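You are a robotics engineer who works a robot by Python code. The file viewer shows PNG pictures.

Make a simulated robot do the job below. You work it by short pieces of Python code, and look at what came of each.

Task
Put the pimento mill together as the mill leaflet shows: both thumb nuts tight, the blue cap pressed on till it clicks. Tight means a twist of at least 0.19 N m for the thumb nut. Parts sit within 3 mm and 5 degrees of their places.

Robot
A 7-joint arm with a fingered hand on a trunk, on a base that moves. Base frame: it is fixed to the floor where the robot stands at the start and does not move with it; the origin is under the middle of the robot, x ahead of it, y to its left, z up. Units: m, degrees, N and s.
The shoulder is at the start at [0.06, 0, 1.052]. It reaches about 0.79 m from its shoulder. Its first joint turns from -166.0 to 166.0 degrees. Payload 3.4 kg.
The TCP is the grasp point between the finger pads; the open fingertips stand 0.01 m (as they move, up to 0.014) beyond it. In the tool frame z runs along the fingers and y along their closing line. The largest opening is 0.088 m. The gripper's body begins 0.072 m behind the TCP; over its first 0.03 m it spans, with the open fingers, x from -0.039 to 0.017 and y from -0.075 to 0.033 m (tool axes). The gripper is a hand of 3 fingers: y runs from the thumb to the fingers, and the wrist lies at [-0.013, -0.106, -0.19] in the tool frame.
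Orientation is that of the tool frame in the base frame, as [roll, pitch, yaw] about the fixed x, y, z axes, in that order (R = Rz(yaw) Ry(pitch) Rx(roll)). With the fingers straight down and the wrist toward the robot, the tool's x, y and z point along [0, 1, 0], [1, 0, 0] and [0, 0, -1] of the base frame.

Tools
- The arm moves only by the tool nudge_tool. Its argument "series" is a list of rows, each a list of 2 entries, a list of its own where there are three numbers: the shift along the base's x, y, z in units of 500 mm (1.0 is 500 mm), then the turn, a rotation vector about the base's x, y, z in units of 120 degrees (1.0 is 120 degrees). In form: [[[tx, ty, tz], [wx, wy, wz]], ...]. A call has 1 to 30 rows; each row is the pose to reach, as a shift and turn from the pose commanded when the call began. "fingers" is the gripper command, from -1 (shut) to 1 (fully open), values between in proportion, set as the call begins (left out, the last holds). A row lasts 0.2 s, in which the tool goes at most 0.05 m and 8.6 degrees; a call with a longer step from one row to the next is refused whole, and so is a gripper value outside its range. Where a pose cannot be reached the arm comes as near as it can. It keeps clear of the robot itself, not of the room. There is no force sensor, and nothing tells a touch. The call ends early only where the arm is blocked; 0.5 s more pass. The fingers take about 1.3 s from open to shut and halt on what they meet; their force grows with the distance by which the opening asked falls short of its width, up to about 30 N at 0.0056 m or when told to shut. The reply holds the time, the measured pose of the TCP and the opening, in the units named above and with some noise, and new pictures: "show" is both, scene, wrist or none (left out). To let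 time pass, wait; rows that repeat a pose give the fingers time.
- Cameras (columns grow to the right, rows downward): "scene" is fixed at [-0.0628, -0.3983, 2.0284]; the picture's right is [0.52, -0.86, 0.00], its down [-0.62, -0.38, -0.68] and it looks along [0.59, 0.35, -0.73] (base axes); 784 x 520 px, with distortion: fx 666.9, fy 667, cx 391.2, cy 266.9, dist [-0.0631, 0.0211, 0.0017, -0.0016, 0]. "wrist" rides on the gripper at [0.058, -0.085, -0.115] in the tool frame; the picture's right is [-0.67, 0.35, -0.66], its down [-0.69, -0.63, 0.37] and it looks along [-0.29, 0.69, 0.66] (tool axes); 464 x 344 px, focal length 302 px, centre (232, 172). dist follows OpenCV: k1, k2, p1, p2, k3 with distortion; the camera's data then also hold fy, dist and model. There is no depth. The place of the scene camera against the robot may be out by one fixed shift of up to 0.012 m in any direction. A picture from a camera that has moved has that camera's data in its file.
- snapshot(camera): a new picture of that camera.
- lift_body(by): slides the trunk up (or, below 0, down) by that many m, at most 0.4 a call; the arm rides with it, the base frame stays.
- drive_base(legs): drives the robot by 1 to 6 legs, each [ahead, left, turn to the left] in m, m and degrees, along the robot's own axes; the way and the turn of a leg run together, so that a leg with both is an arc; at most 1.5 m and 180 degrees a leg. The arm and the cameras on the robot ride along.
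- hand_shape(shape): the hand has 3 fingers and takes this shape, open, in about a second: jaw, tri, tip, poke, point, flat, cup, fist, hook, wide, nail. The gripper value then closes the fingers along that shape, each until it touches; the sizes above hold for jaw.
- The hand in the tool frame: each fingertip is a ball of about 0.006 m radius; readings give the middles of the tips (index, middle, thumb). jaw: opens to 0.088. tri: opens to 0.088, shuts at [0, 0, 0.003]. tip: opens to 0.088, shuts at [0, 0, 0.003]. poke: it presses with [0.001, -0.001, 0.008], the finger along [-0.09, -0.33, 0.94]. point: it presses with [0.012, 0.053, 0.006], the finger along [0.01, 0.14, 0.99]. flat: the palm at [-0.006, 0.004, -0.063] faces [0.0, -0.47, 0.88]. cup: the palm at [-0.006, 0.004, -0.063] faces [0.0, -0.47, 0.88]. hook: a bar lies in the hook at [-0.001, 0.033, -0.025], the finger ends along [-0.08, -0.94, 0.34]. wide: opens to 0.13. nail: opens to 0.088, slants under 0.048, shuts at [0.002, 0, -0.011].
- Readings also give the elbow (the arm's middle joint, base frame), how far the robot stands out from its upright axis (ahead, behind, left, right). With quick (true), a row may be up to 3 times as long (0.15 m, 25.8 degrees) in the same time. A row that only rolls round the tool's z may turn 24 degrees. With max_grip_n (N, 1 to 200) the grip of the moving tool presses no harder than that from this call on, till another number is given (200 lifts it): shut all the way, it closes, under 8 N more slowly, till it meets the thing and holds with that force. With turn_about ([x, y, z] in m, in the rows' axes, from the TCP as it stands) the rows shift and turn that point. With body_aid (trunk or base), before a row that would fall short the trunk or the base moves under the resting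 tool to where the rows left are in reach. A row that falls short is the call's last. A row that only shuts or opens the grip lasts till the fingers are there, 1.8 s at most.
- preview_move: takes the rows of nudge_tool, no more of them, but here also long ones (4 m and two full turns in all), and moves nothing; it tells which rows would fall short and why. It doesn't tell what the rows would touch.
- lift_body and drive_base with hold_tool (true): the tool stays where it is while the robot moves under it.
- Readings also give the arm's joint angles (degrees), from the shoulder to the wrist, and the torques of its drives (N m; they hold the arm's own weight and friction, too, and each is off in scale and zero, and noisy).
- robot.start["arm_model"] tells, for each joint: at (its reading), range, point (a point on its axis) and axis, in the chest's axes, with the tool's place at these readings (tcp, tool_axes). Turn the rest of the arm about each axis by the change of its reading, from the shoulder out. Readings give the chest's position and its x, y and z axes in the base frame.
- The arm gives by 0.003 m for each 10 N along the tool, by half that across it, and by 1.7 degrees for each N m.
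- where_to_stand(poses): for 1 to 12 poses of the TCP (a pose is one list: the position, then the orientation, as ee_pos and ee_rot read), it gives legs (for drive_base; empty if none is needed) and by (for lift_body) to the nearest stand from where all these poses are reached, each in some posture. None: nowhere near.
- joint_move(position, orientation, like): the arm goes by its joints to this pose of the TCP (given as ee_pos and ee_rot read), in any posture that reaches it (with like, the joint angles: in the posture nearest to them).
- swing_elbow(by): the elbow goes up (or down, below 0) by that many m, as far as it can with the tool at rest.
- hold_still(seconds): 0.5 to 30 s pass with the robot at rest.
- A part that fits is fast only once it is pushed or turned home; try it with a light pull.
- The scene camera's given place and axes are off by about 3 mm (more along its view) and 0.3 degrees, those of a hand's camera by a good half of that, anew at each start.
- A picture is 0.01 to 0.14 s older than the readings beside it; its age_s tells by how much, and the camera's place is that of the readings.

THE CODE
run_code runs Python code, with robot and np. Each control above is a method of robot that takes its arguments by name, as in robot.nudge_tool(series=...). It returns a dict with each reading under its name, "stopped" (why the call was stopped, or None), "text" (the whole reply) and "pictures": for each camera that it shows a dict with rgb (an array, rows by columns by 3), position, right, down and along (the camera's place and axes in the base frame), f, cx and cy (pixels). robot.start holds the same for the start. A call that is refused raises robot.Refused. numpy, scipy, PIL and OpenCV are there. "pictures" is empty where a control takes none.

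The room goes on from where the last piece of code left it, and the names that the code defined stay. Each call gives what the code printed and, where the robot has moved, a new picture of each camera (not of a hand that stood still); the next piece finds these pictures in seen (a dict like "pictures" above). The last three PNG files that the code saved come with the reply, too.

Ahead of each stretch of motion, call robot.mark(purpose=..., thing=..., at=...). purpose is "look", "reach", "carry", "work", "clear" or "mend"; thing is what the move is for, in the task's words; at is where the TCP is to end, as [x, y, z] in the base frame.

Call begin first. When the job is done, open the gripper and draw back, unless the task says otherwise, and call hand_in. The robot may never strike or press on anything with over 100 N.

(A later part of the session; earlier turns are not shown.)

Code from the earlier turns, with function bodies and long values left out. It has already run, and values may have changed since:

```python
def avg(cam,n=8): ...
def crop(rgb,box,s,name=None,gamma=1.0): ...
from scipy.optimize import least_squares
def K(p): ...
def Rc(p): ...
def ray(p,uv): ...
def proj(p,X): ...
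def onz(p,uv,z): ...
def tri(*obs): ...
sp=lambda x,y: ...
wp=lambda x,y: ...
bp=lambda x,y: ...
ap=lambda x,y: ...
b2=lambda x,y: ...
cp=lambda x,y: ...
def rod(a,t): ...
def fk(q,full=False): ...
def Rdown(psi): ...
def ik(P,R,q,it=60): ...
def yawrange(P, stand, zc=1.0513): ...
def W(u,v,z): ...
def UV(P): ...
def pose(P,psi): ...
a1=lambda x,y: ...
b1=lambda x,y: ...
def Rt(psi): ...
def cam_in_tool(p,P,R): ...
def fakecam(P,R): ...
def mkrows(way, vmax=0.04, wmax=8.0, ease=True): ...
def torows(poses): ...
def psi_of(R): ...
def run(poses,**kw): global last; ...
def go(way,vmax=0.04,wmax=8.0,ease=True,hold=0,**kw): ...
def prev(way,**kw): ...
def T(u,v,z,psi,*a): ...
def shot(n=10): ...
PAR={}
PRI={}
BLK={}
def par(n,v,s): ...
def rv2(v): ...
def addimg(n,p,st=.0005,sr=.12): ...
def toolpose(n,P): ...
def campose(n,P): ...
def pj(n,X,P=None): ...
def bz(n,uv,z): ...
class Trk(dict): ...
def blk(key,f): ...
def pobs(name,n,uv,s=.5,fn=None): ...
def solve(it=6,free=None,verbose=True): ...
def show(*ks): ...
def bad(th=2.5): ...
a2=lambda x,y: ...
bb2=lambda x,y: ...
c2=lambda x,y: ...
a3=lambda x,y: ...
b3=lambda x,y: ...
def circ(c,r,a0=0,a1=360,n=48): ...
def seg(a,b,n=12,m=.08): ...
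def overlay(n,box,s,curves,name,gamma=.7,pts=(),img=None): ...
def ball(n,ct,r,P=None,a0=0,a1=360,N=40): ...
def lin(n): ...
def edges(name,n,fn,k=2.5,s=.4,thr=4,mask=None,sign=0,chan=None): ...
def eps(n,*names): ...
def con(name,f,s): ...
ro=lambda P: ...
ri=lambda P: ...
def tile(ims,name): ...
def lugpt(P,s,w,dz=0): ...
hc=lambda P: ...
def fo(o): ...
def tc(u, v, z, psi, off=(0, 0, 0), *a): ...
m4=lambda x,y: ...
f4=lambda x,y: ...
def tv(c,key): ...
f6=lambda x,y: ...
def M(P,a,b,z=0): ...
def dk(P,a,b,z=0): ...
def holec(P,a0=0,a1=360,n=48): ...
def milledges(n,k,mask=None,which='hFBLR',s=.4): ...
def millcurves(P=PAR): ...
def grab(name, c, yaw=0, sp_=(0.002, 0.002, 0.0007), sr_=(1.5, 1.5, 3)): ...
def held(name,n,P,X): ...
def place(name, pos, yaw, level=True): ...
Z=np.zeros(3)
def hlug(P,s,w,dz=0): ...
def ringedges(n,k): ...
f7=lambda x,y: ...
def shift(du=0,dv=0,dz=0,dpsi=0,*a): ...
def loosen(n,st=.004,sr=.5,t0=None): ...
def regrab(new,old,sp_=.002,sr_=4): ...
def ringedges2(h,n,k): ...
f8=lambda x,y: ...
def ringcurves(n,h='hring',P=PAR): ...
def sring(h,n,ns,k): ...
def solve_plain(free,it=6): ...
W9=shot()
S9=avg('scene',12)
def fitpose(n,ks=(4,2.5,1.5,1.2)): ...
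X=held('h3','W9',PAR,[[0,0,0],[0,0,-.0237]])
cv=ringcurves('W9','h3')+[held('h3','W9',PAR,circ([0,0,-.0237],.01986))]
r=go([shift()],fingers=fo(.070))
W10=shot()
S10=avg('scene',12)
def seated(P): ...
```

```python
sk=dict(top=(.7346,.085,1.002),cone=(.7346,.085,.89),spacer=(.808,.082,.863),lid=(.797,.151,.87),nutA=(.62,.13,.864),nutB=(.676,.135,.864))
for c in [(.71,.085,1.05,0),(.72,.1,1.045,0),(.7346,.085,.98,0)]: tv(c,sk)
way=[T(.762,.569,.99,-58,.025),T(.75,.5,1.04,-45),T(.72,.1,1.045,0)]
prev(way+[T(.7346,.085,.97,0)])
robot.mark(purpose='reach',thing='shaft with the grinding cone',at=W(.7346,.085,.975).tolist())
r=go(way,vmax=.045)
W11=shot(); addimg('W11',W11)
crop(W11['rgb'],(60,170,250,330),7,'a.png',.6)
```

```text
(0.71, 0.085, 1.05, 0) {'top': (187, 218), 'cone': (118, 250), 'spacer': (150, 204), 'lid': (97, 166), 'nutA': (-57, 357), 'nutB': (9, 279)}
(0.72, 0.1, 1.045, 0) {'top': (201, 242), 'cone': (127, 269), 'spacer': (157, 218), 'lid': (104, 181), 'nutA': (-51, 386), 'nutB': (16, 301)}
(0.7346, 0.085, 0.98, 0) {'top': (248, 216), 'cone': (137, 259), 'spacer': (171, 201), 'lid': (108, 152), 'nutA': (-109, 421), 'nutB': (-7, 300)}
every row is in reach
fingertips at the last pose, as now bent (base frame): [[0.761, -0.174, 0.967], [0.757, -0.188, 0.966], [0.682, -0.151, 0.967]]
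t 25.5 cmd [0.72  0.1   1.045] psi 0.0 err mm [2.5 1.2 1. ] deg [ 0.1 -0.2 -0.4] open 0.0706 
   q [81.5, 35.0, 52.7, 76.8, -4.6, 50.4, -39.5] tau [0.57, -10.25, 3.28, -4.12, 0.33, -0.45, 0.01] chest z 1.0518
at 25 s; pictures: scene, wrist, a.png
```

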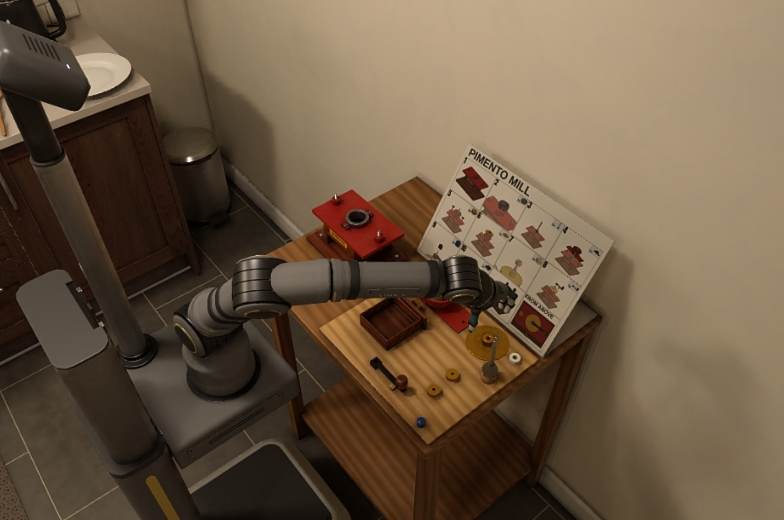

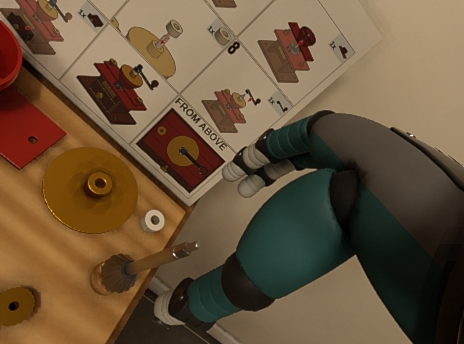

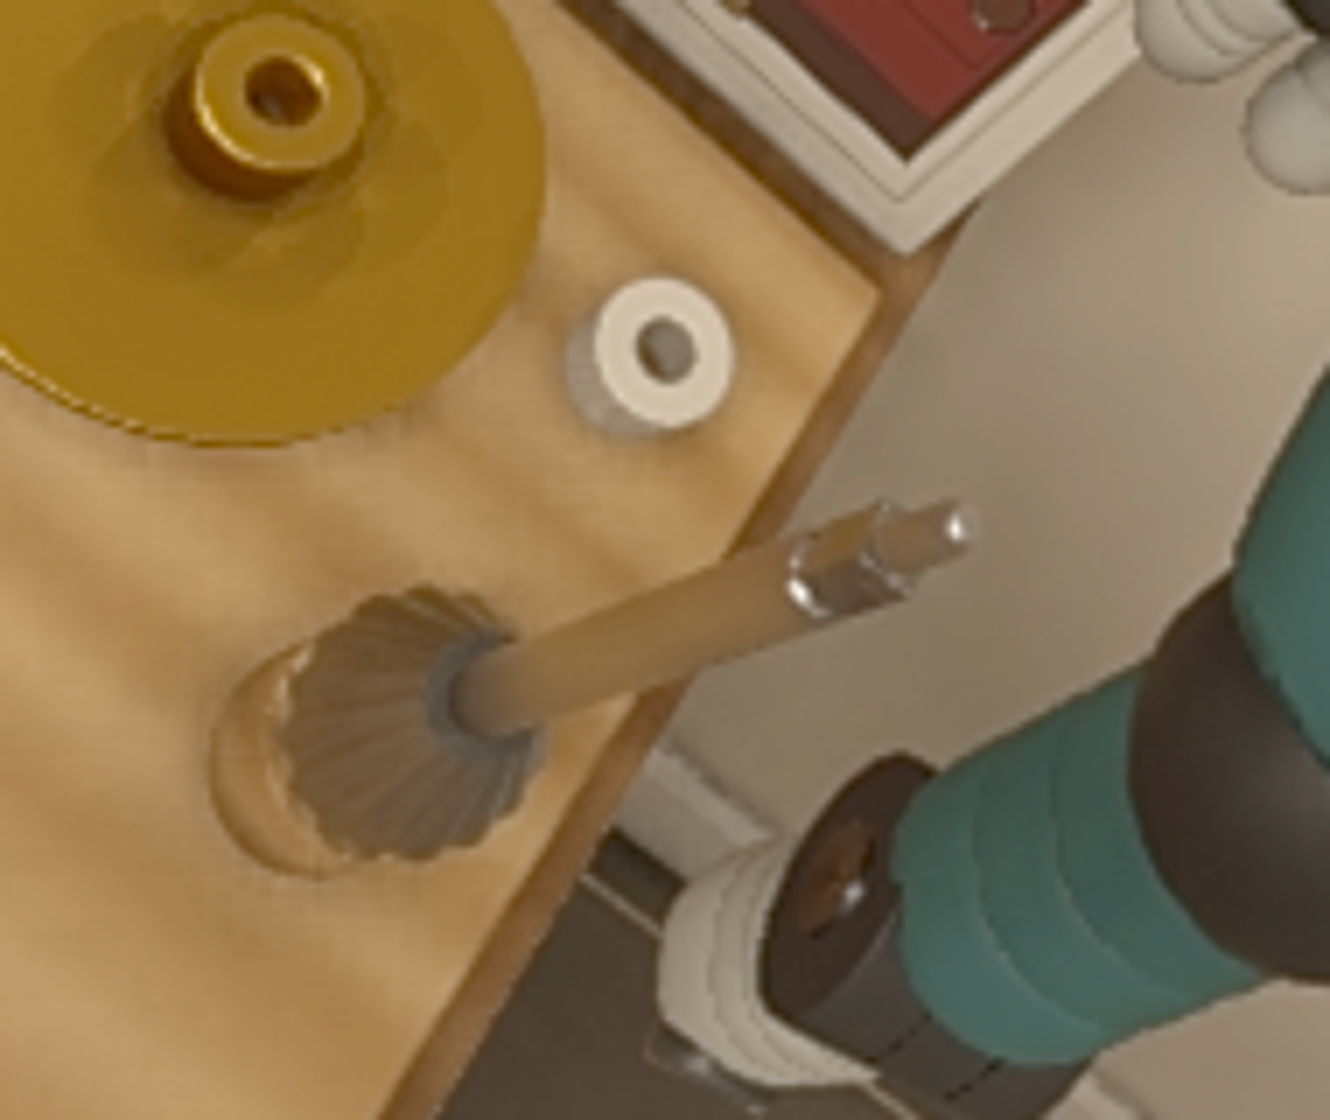

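```python
def sil(n,P,A,Bp,r,side,N=12):
    X=seg(A,Bp,N,0); c,_=campose(n,P); a=np.array(Bp)-np.array(A); m=np.cross(a,X-c); m/=np.linalg.norm(m,axis=1)[:,None]; return X+side*r*m
# drop the in-contact ring fits from the joint problem
for key in list(BLK):
    if key[1] in('W8','W9','S8','W10'): BLK.pop(key)
f11=lambda x,y:(60+x/7,170+y/7)
pobs('spacer','W11',f11(665,350)); pobs('lid','W11',f11(283,90)); pobs('holeR','W11',(32.7,139.7),.7); pobs('nutB','W11',(14.3,305.3),.8)
pobs('fa2','W11',f11(905,163),.6)
BLK.pop(('shafttop','S0')); BLK.pop(('shafttop','W0')); BLK.pop(('shafttop','W1'))
par('sh',[.7346,.085,0,0],[.01,.01,.01,.01]); par('shd',[.0042,1.003],[.001,.01])
def SH(P,z): u,v,a,b=P['sh']; return np.array([u+a*(z-.95),v+b*(z-.95),z])
for n,uv in(('S0',cp(626,303)),('W0',wp(993,78)),('W1',b1(1296,147)),('W11',f11(962,525))): pobs('shtop',n,uv,.6,lambda P:SH(P,P['shd'][1]))
par('lidr',[.0105,.0045,.043,.853],[.003,.002,.004,.006]); par('spr',[.0105,.0045,.012],[.003,.002,.004])
solve(3)
for k in(2.5,1.5,1.2):
    for n in('W0','W1','W11'):
        for sd in(1,-1): edges('shs%d'%sd,n,lambda P,n=n,sd=sd:sil(n,P,SH(P,.92),SH(P,.975),P['shd'][0],sd),k=k if n=='W11' else 1.2,thr=2)
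        edges('spo',n,lambda P:circ(P['spacer'],P['spr'][0],n=24),k=min(k,1.5)); edges('spi',n,lambda P:circ(P['spacer'],P['spr'][1],n=16),k=min(k,1.5))
    for n in('W1','W11'):
        edges('lido',n,lambda P:circ([*P['lid'][:2],P['lidr'][3]],P['lidr'][2],-110,60,30),k=k*1.5)
    solve(3)
bad(); show('sh','shd','spacer','spr','lid','lidr','zpl','mt','mr','t_W11','r_W11','mill','zdeck')
cv=lambda n:[np.vstack([sil(n,PAR,SH(PAR,.9),SH(PAR,1.003),PAR['shd'][0],sd,30) for sd in(1,-1)]),circ(PAR['spacer'],PAR['spr'][0]),circ(PAR['spacer'],PAR['spr'][1],n=16),circ(PAR['lid'],PAR['lidr'][0]),circ(PAR['lid'],PAR['lidr'][1],n=16),circ([*PAR['lid'][:2],PAR['lidr'][3]],PAR['lidr'][2]),[SH(PAR,z) for z in np.arange(.85,1.011,.01)]]
overlay('W11',(30,135,220,305),7,cv('W11'),'a.png',.6,pts=eps('W11'))
overlay('W1',(110,120,230,230),10,cv('W1'),'b.png',.6,pts=eps('W1'))
crop(W11['rgb'],(160,230,210,270),24,'c.png',.7)
```

```text
rms 0.53 1137
rms 0.55 1368
rms 0.51 1389
rms 0.51 1389
  bad ('sLtop', 'W7') [-3.1 -2.4]
sh [733.85  85.19   3.79  -3.41] +- [0.7  0.43 5.91 4.07]
shd [   4.92 1002.47] +- [0.06 1.03]
spacer [808.06  81.94 862.67] +- [0.9  0.48 1.15]
spr [12.05  5.01 12.  ] +- [0.13 0.12 4.  ]
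lid [795.84 151.9  870.38] +- [1.03 0.43 1.23]
lidr [ 10.5    4.5   47.17 854.61] +- [3.   2.   0.4  1.63]
zpl [854.61] +- [1.22]
mt [-1.3  1.5 -1.5] +- [0.45 0.46 0.6 ]
mr [ 0.27  0.77 -4.35] +- [1.55 1.44 1.46]
t_W11 [0.59 0.34 0.45] +- [0.41 0.38 0.44]
r_W11 [ 0.51 -2.14 -1.19] +- [1.7  1.7  1.82]
mill [760.1  570.17  -1.94] +- [0.46 0.48 2.17]
zdeck [936.05] +- [0.66]
at 25 s; pictures: a.png, b.png, c.png
```

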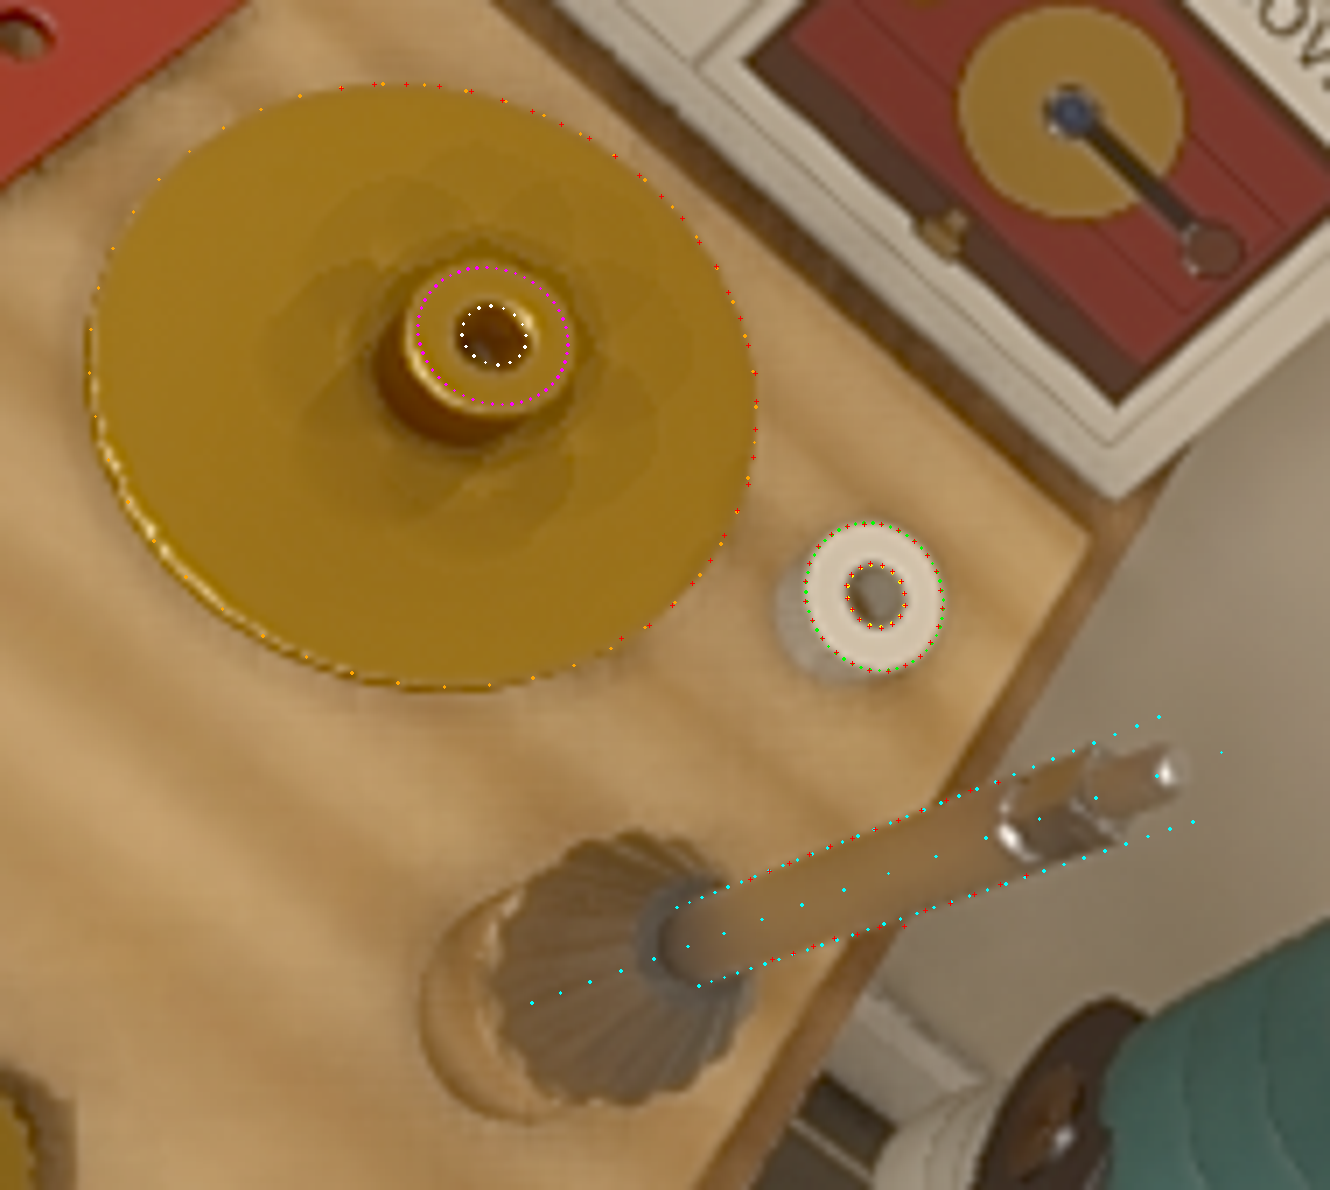

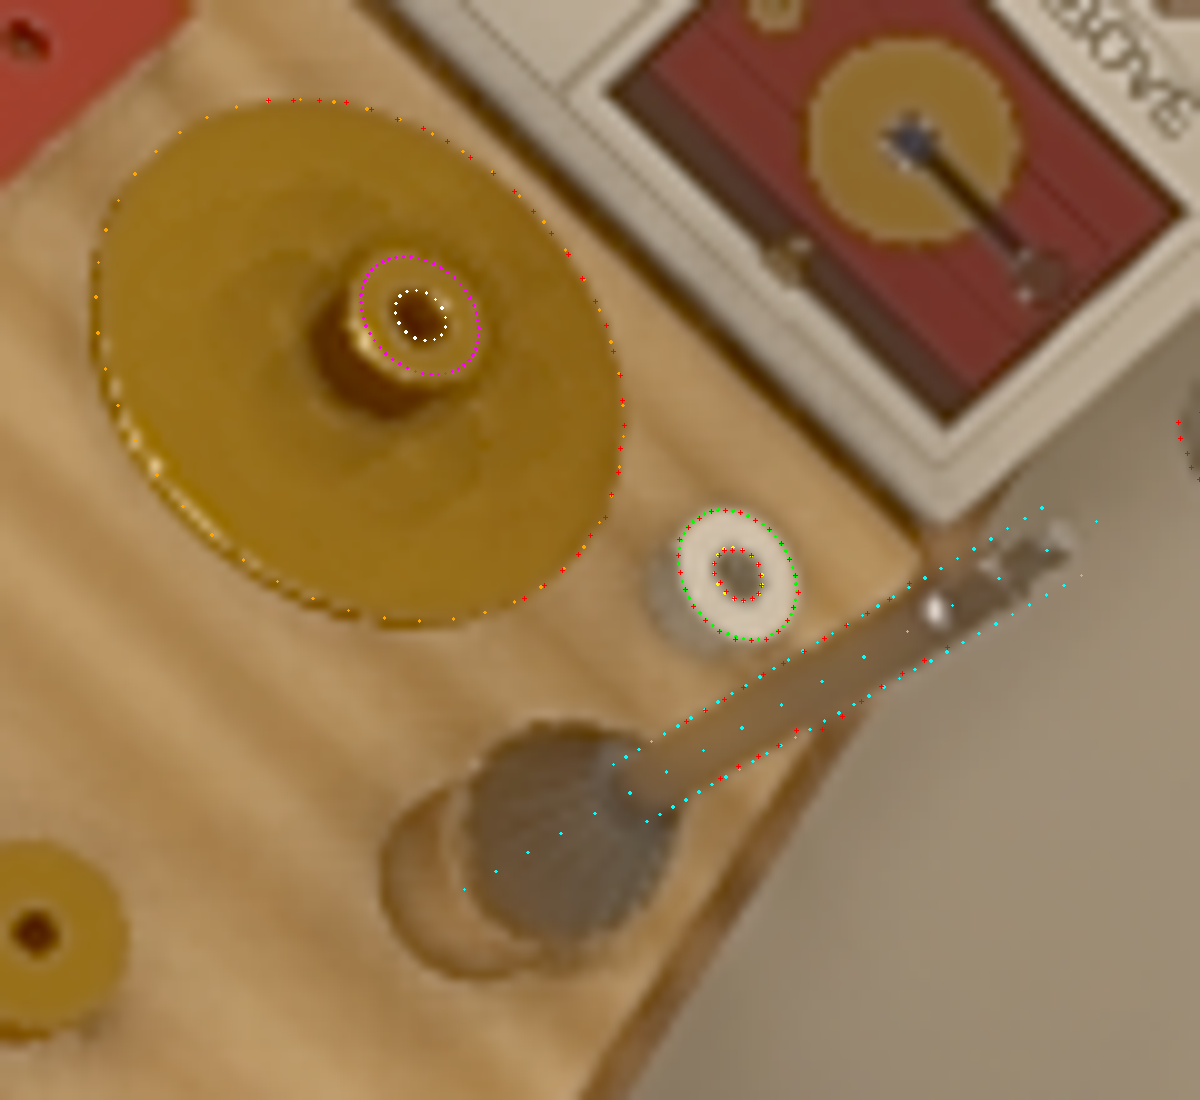

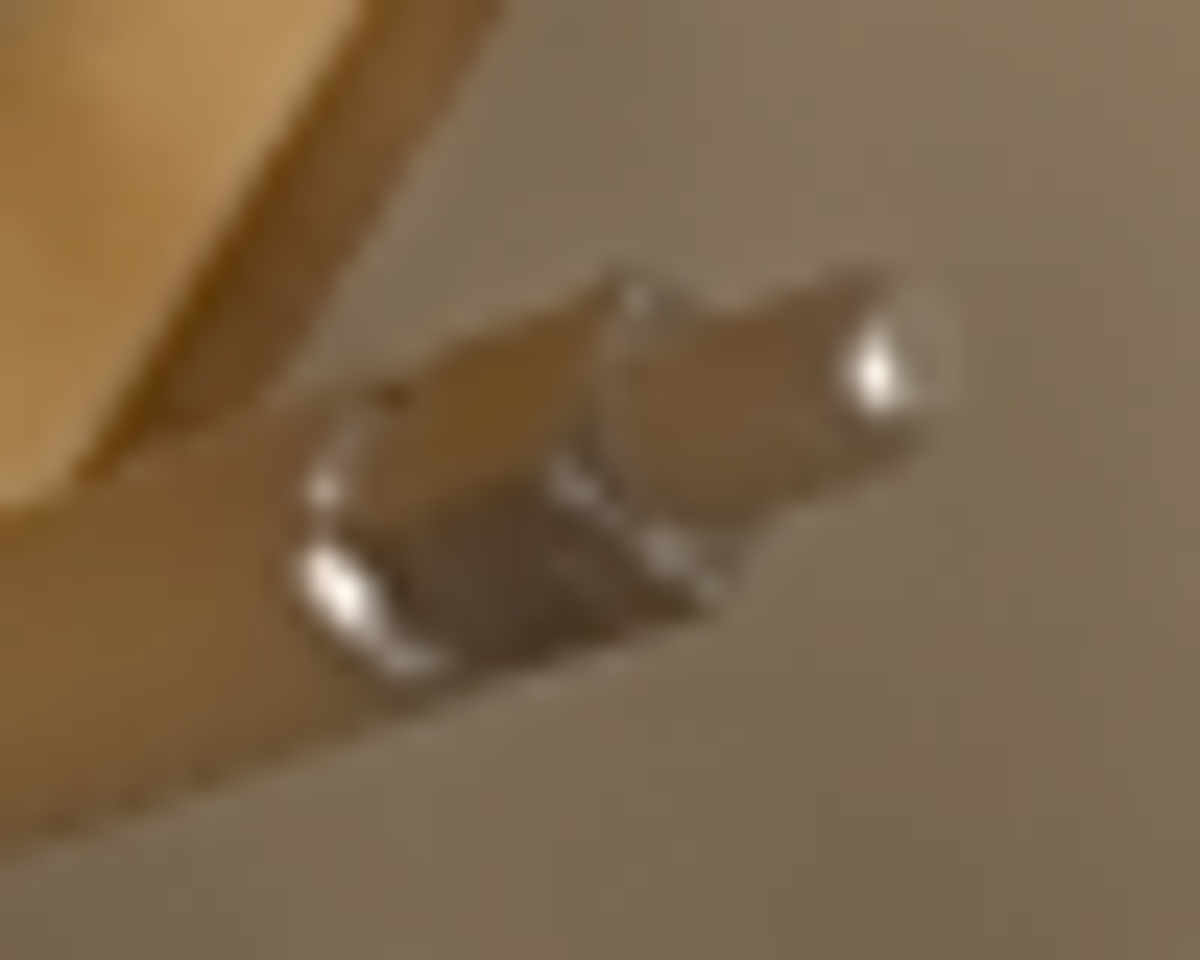

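```python
c=SH(PAR,.965)
r=go([tc(c[0],c[1],1.015,0,(-.0018,.001,0),.025),tc(c[0],c[1],.968,0,(-.0018,.001,0),.018)],fingers=fo(.04))
print(r['fingertips'])
W12=shot(); addimg('W12',W12)
pobs('spacer','W12',pj('W12',PAR['spacer'])[0],3)
for k in(2.5,1.5,1.2):
    n='W12'
    for sd in(1,-1): edges('shs%d'%sd,n,lambda P,n=n,sd=sd:sil(n,P,SH(P,.905),SH(P,.95),P['shd'][0],sd),k=k,thr=2)
    edges('spo',n,lambda P:circ(P['spacer'],P['spr'][0],n=24),k=k); edges('spi',n,lambda P:circ(P['spacer'],P['spr'][1],n=16),k=k)
    edges('lido',n,lambda P:circ([*P['lid'][:2],P['lidr'][3]],P['lidr'][2],-110,60,30),k=k*1.5)
    BLK.pop(('spacer','W12'),None)
    solve(2)
show('sh','shd','spacer','lid','lidr','t_W12','r_W12','mt')
overlay('W12',(70,150,290,320),6,cv('W12'),'a.png',.6,pts=eps('W12'))
```

```text
t 27.0 cmd [0.7329 0.0869 0.968 ] psi 0.0 err mm [ 1.7 -1.2  0.2] deg [ 0.1 -0.2 -0.4] open 0.0395 
   q [78.3, 43.2, 48.4, 79.1, -7.4, 41.1, -42.0] tau [0.38, -11.33, 3.83, -3.99, 0.3, -0.41, 0.06] chest z 1.0518
[[0.0045, 0.0261, 0.0027], [-0.0081, 0.0258, 0.0031], [0.0001, -0.0274, 0.0038]]
rms 0.5 1483
rms 0.5 1483
rms 0.5 1483
sh [734.01  85.16   3.49  -3.09] +- [0.63 0.41 5.61 3.89]
shd [   4.9  1002.31] +- [0.05 1.  ]
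spacer [808.23  81.94 862.45] +- [0.81 0.44 1.09]
lid [796.15 151.88 870.01] +- [0.96 0.4  1.17]
lidr [ 10.5    4.5   47.15 854.16] +- [3.   2.   0.33 1.48]
t_W12 [-0.12 -0.07  0.14] +- [0.37 0.33 0.42]
r_W12 [ 0.83 -0.53 -0.15] +- [1.71 1.83 1.78]
mt [-1.34  1.49 -1.51] +- [0.43 0.44 0.59]
at 27 s; pictures: scene, wrist, a.png
```

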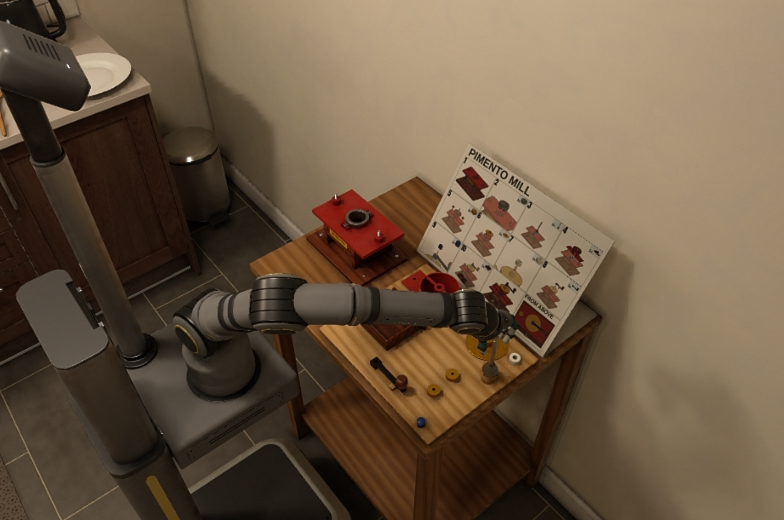

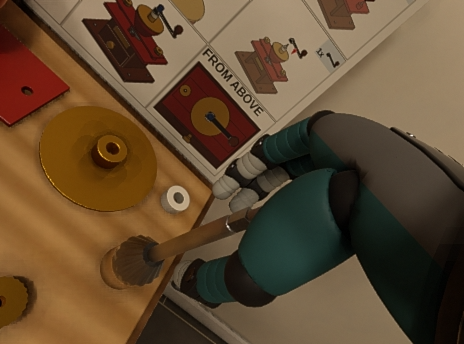

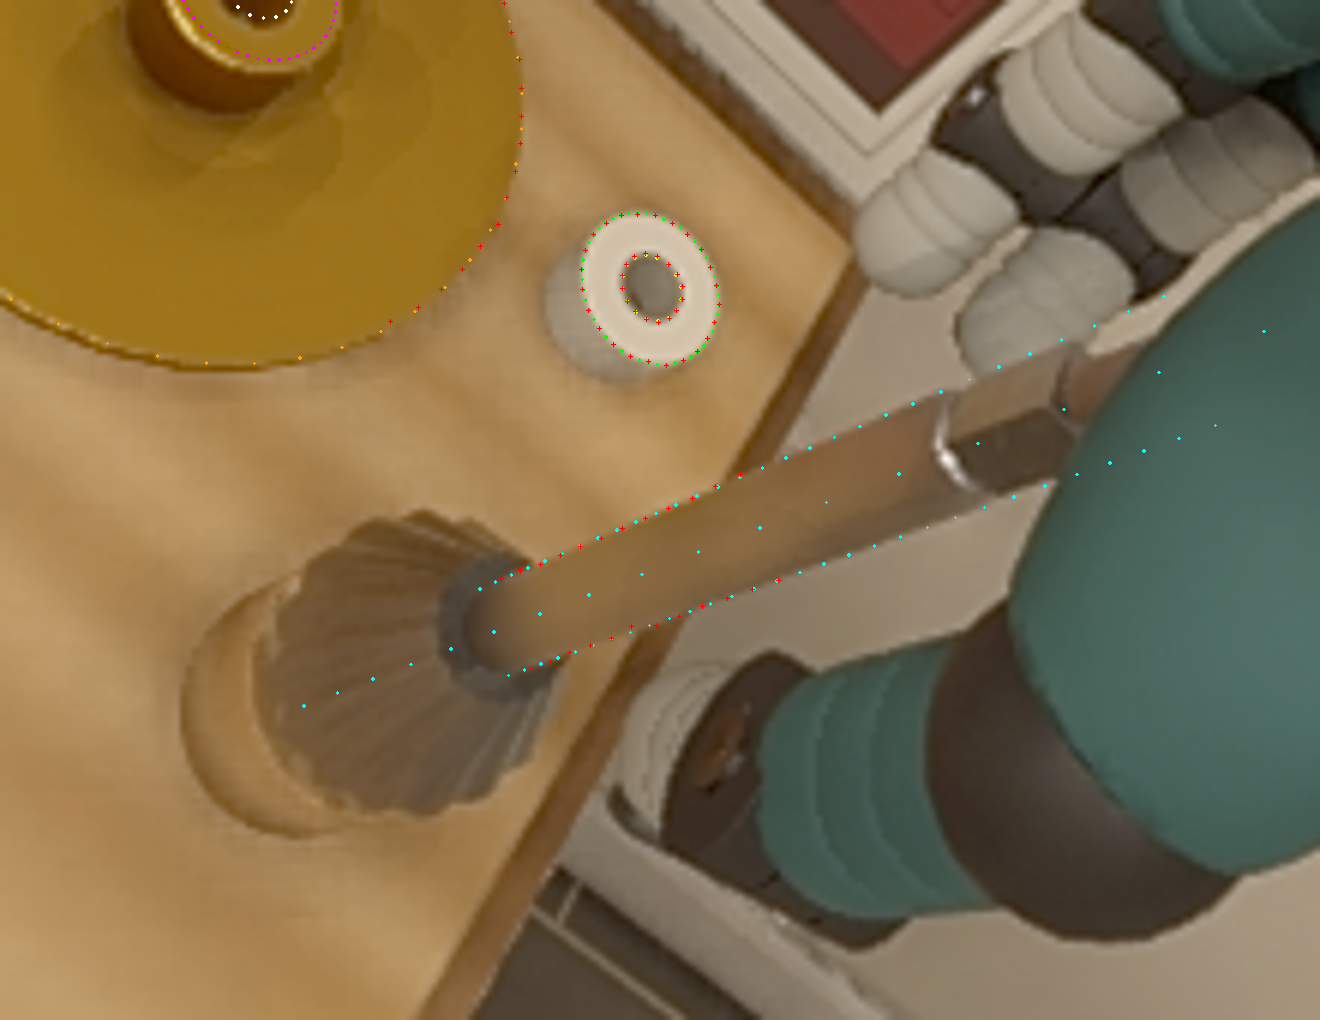

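```python
r=go([shift()],fingers=-1,max_grip_n=10)
print(r['fingertips'])
W13=shot(); addimg('W13',W13)
overlay('W13',(70,150,290,320),6,cv('W13')+[ball('W13',t,.0057) for t in r['fingertips']],'a.png',.6)
```

```text
t 29.3 cmd [0.7329 0.0869 0.968 ] psi 0.0 err mm [ 1.7 -1.1  0.3] deg [ 0.1 -0.2 -0.4] open 0.0009 
   q [78.3, 43.1, 48.5, 79.1, -7.4, 41.0, -42.0] tau [0.13, -11.03, 3.73, -4.27, 0.26, -0.38, 0.08] chest z 1.0517
[[0.0042, 0.0024, 0.0034], [-0.0083, 0.0077, 0.0038], [0.0009, -0.0076, 0.0016]]
at 29 s; pictures: scene, wrist, a.png
```

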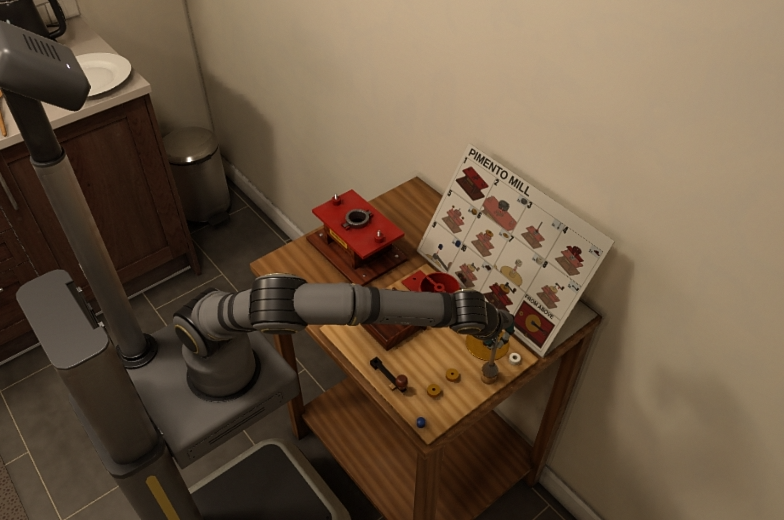

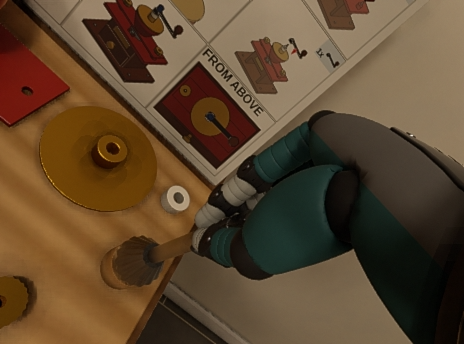

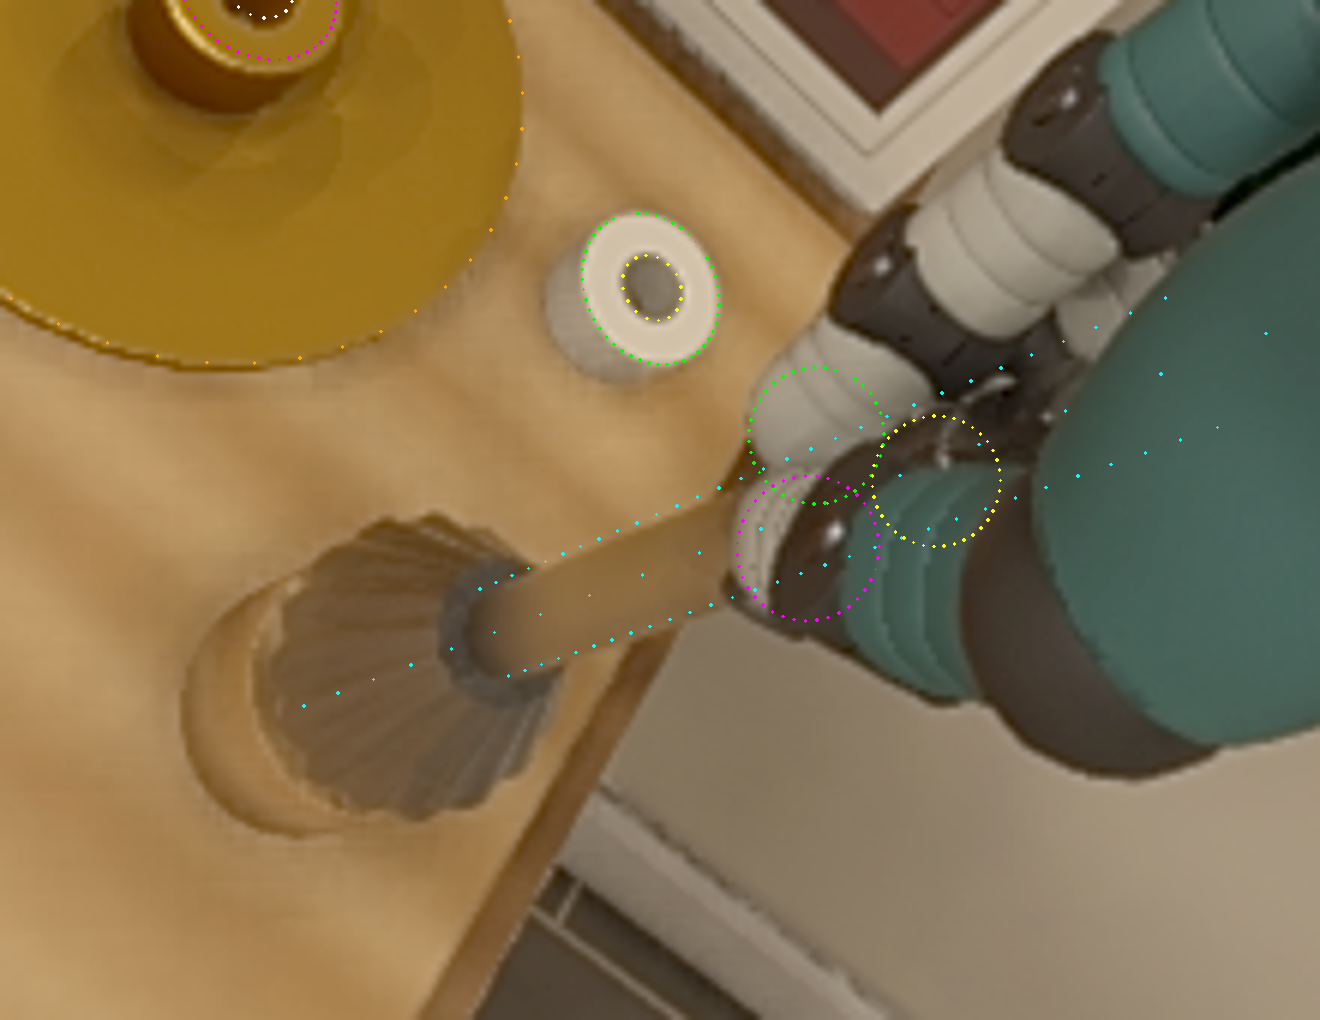

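```python
robot.mark(purpose='carry',thing='shaft with the grinding cone',at=W(.76,.57,1.02).tolist())
r=go([shift(0,.0006,.012,0,.006),shift(0,.0006,.04,0,.014)],ease=False)
print(r['fingertips'])
W14=shot(); addimg('W14',W14); S14=avg('scene',12); addimg('S14',S14)
tile([crop(W13['rgb'],(80,200,240,320),5,None,.6),crop(W14['rgb'],(80,200,240,320),5,None,.6)],'a.png')
crop(S14['rgb'],(455,295,535,395),10,'b.png',.6)
```

```text
t 30.9 cmd [0.7329 0.0875 1.008 ] psi 0.0 err mm [-0.4  0.9  1. ] deg [ 0.1 -0.2 -0.4] open 0.0 
   q [78.0, 40.2, 49.2, 75.3, -6.1, 46.8, -40.9] tau [-0.25, -11.12, 3.26, -3.86, 0.24, -0.4, 0.11] chest z 1.0518
[[0.0046, 0.0005, 0.0022], [-0.0087, 0.0022, 0.0028], [-0.0002, -0.0021, -0.0003]]
at 31 s; pictures: scene, wrist, a.png, b.png
```

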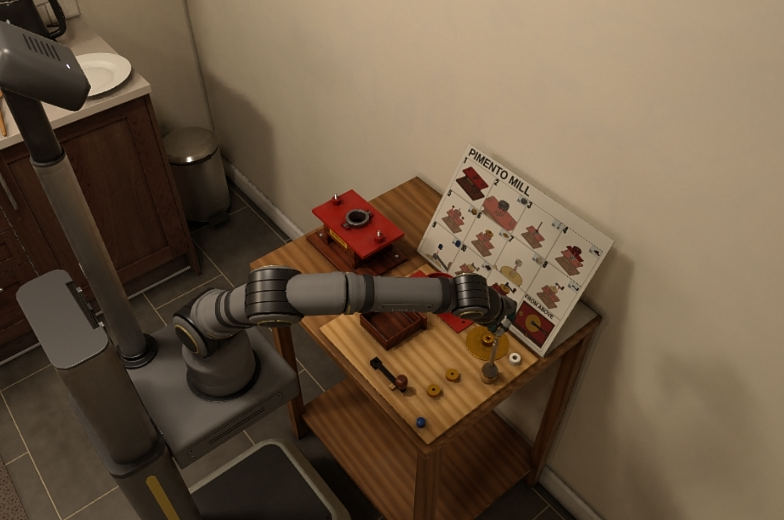

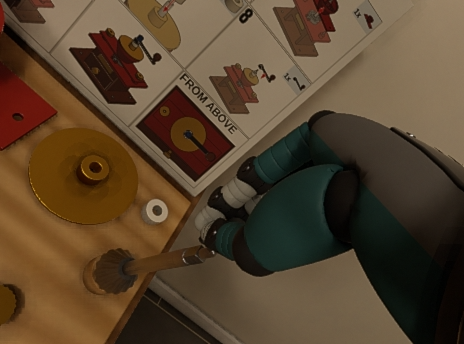

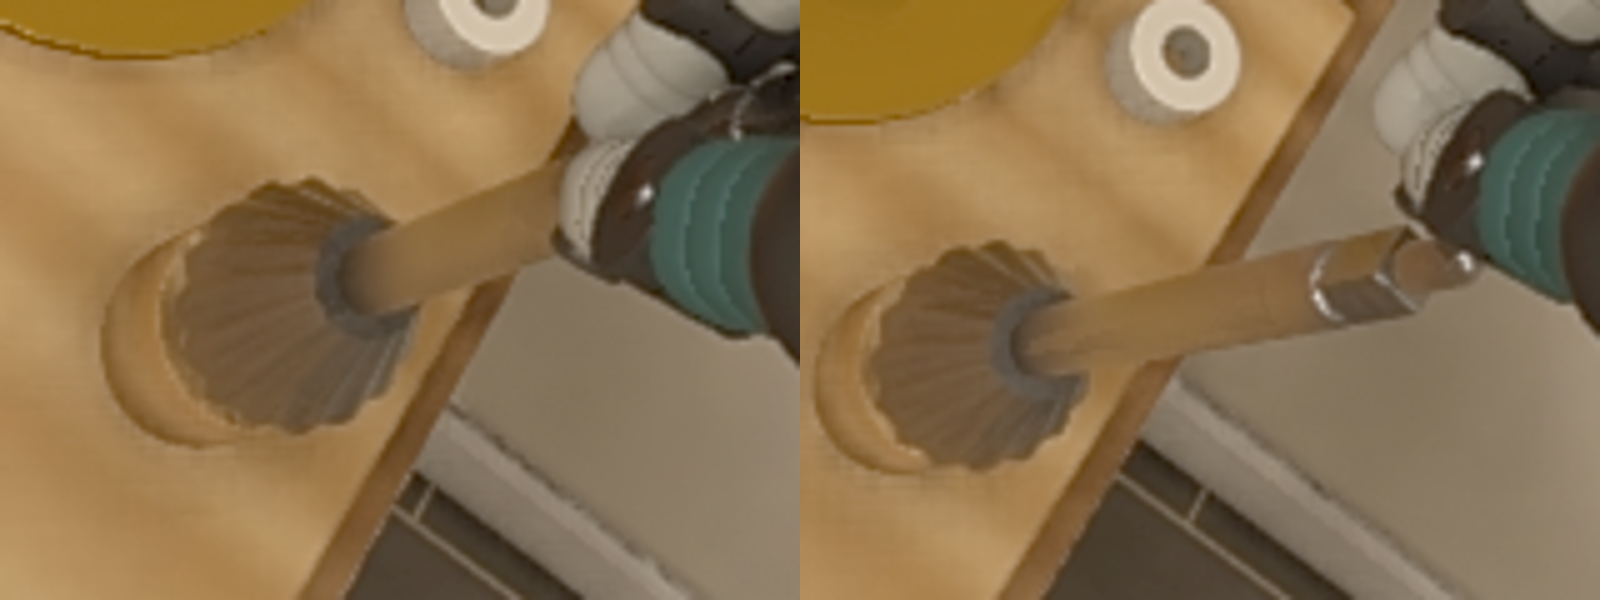

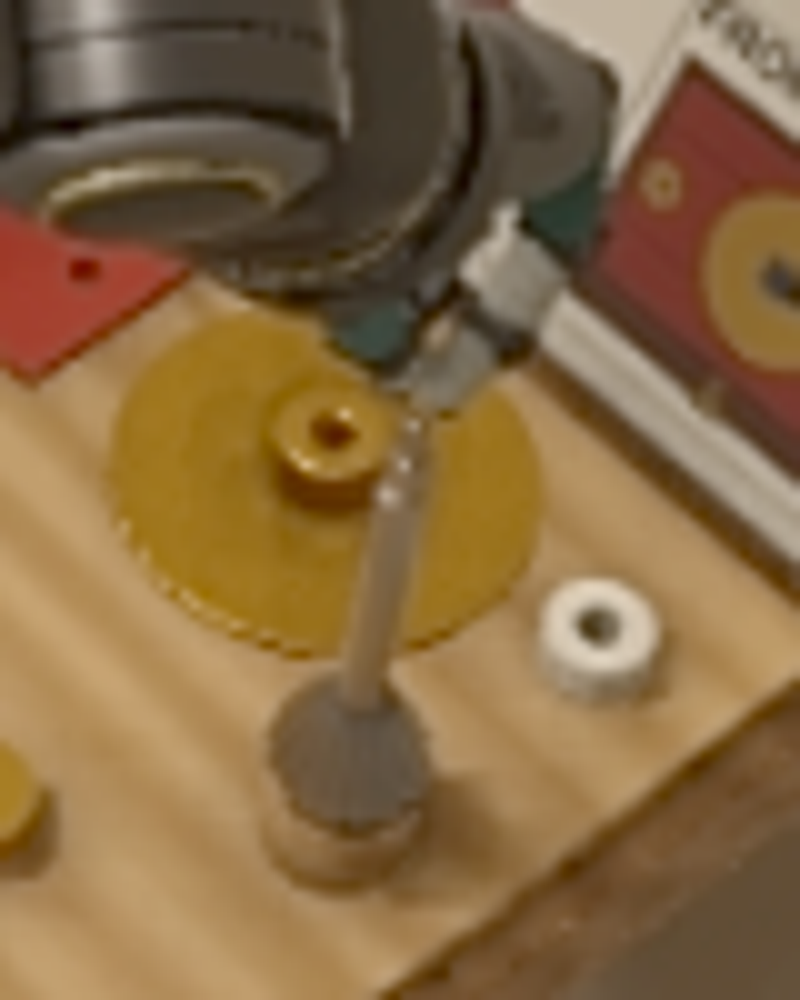

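```python
robot.mark(purpose='mend',thing='shaft with the grinding cone',at=W(.733,.08,.968).tolist())
r=go([shift(0,0,.014,0,.014)],ease=False)
r=robot.hand_shape(shape='tri'); print(r['text'])
W15=shot(); addimg('W15',W15); S15=avg('scene',12); addimg('S15',S15)
par('sh2',PAR['sh']+[0,-.006,0,-.08],[.01,.01,.1,.1])
def SH2(P,z,k='sh2'): u,v,a,b=P[k]; return np.array([u+a*(z-.95),v+b*(z-.95),z])
tile([overlay('W15',(80,200,240,320),6,[[SH2(PAR,z) for z in np.arange(.85,1.011,.01)]],None,.6),overlay('S15',(465,320,525,392),10,[[SH2(PAR,z) for z in np.arange(.85,1.011,.01)]],None,.6)],'a.png')
```

```text
t 31.6 cmd [0.7329 0.0875 1.022 ] psi 0.0 err mm [-0.2 -0.1  0.7] deg [ 0.1 -0.2 -0.4] open 0.0 
   q [77.8, 39.4, 49.4, 73.8, -5.8, 48.7, -40.4] tau [-0.24, -11.08, 3.1, -4.56, 0.25, -0.28, 0.1] chest z 1.0518
time_s: 32.5
ee_pos: [0.72, -0.1622, 1.0226]
ee_rot: [179.8, -0.1, 70.1]
opening: 0.0808
shape: tri
fingertips: [[0.0071, 0.0438, 0.0042], [-0.0074, 0.0461, 0.0039], [0.0, -0.0466, 0.0025]]
joint angles: [77.8, 39.4, 49.3, 73.8, -5.8, 48.7, -40.4]
joint torques: [-0.01, -10.66, 3.22, -4.37, 0.26, -0.34, 0.07]
elbow: [0.4296, 0.1106, 1.2384]
trunk travel left (down, up): [-0.525, 0.065]
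robot x, y, heading: [0.3703, 0.314, -19.6]
stands out: [0.554, 0.278, 0.28, 0.395]
chest position: [0.3687, 0.3134, 1.0518]
chest axes: [[0.9425, -0.3343, 0.0004], [0.3343, 0.9425, 0.0002], [-0.0004, 0.0, 1.0]]
at 37 s; pictures: scene, wrist, a.png
```

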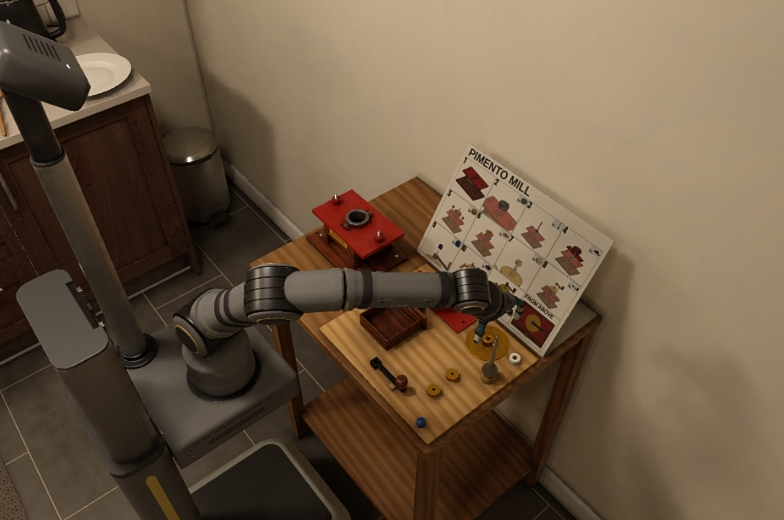

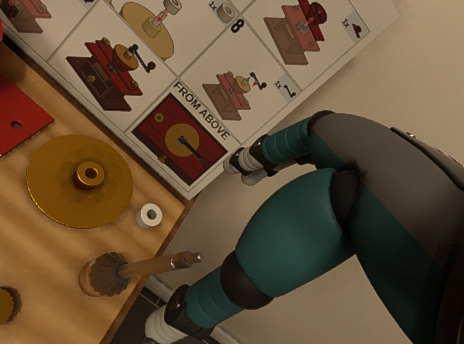

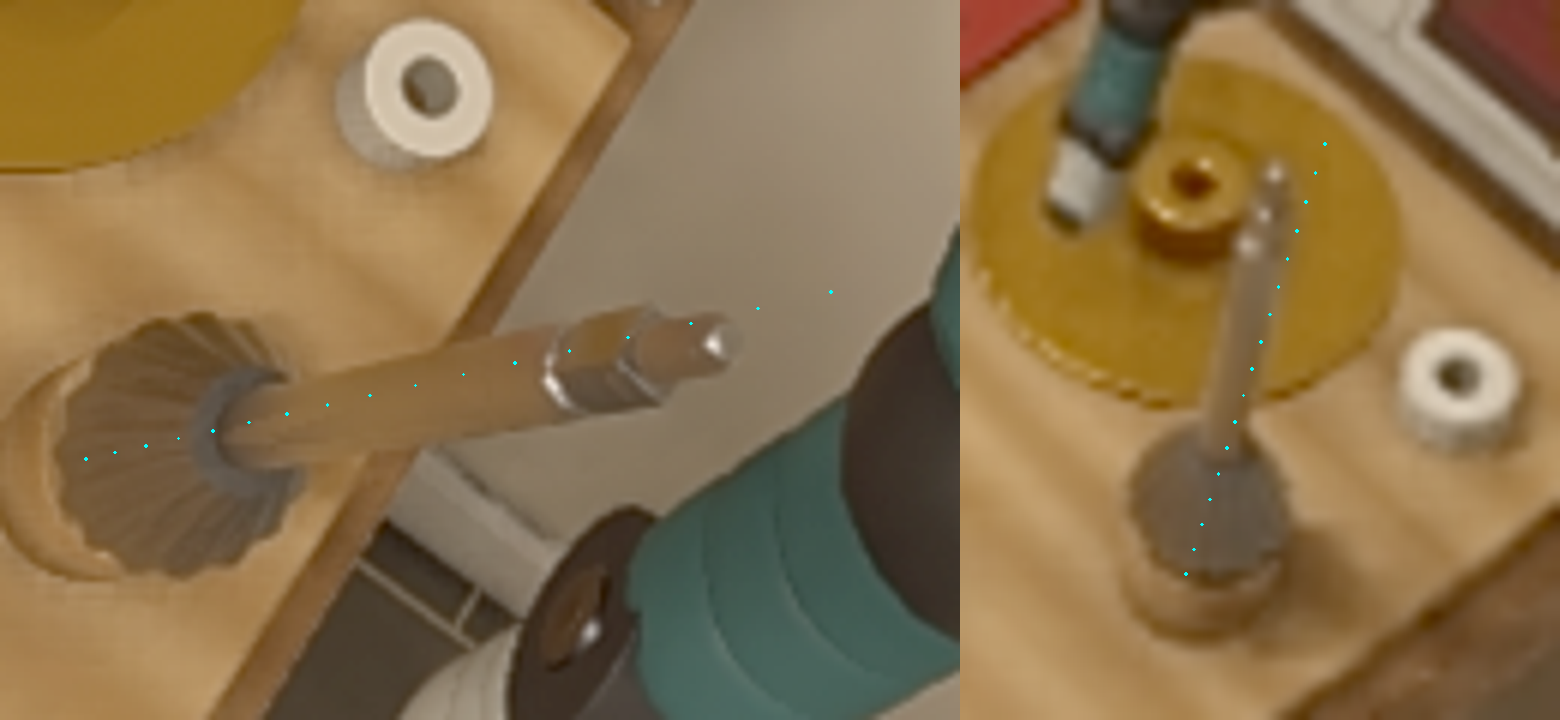

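```python
pobs('sh2top','W15',(80+722/6,200+343/6),.5,lambda P:SH2(P,P['shd'][1]-.0005)); pobs('sh2top','S15',(465+316/10,320+168/10),.4,lambda P:SH2(P,P['shd'][1]-.0005))
con('sh2base',lambda P:(SH2(P,.862)-SH(P,.862))[:2],.001)
solve(3,free=['sh2'])
for k in(2.5,1.5,1.2):
    n='W15'
    for sd in(1,-1): edges('sh2s%d'%sd,n,lambda P,n=n,sd=sd:sil(n,P,SH2(P,.91),SH2(P,.972),P['shd'][0],sd),k=k,thr=2)
    for sd in(1,-1): edges('sh2s%d'%sd,'S15',lambda P,sd=sd:sil('S15',P,SH2(P,.92),SH2(P,.972),P['shd'][0],sd),k=1,thr=2,s=.3)
    edges('spo',n,lambda P:circ(P['spacer'],P['spr'][0],n=24),k=k); edges('spi',n,lambda P:circ(P['spacer'],P['spr'][1],n=16),k=k)
    edges('lido',n,lambda P:circ([*P['lid'][:2],P['lidr'][3]],P['lidr'][2],-110,60,30),k=k*1.5)
    solve(2,free=['sh2','t_W15','r_W15'])
show('sh2','t_W15'); print(SH2(PAR,.965),np.degrees(PAR['sh2'][2:]))
tile([overlay('W15',(80,200,240,320),6,[[SH2(PAR,z) for z in np.arange(.85,1.011,.01)]],None,.6,pts=eps('W15')),overlay('S15',(465,320,525,392),10,[[SH2(PAR,z) for z in np.arange(.85,1.011,.01)]],None,.6,pts=eps('S15'))],'a.png')
```

```text
rms 0.9 6
rms 0.71 124
rms 0.56 124
rms 0.51 124
sh2 [729.35  81.4  -37.47 -61.62] +- [0.2  0.16 4.4  4.18]
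t_W15 [-0.25  0.35 -0.33] +- [0.34 0.29 0.4 ]
[0.7288 0.0805 0.965 ] [-2.1471 -3.5305]
at 37 s; pictures: a.png
```

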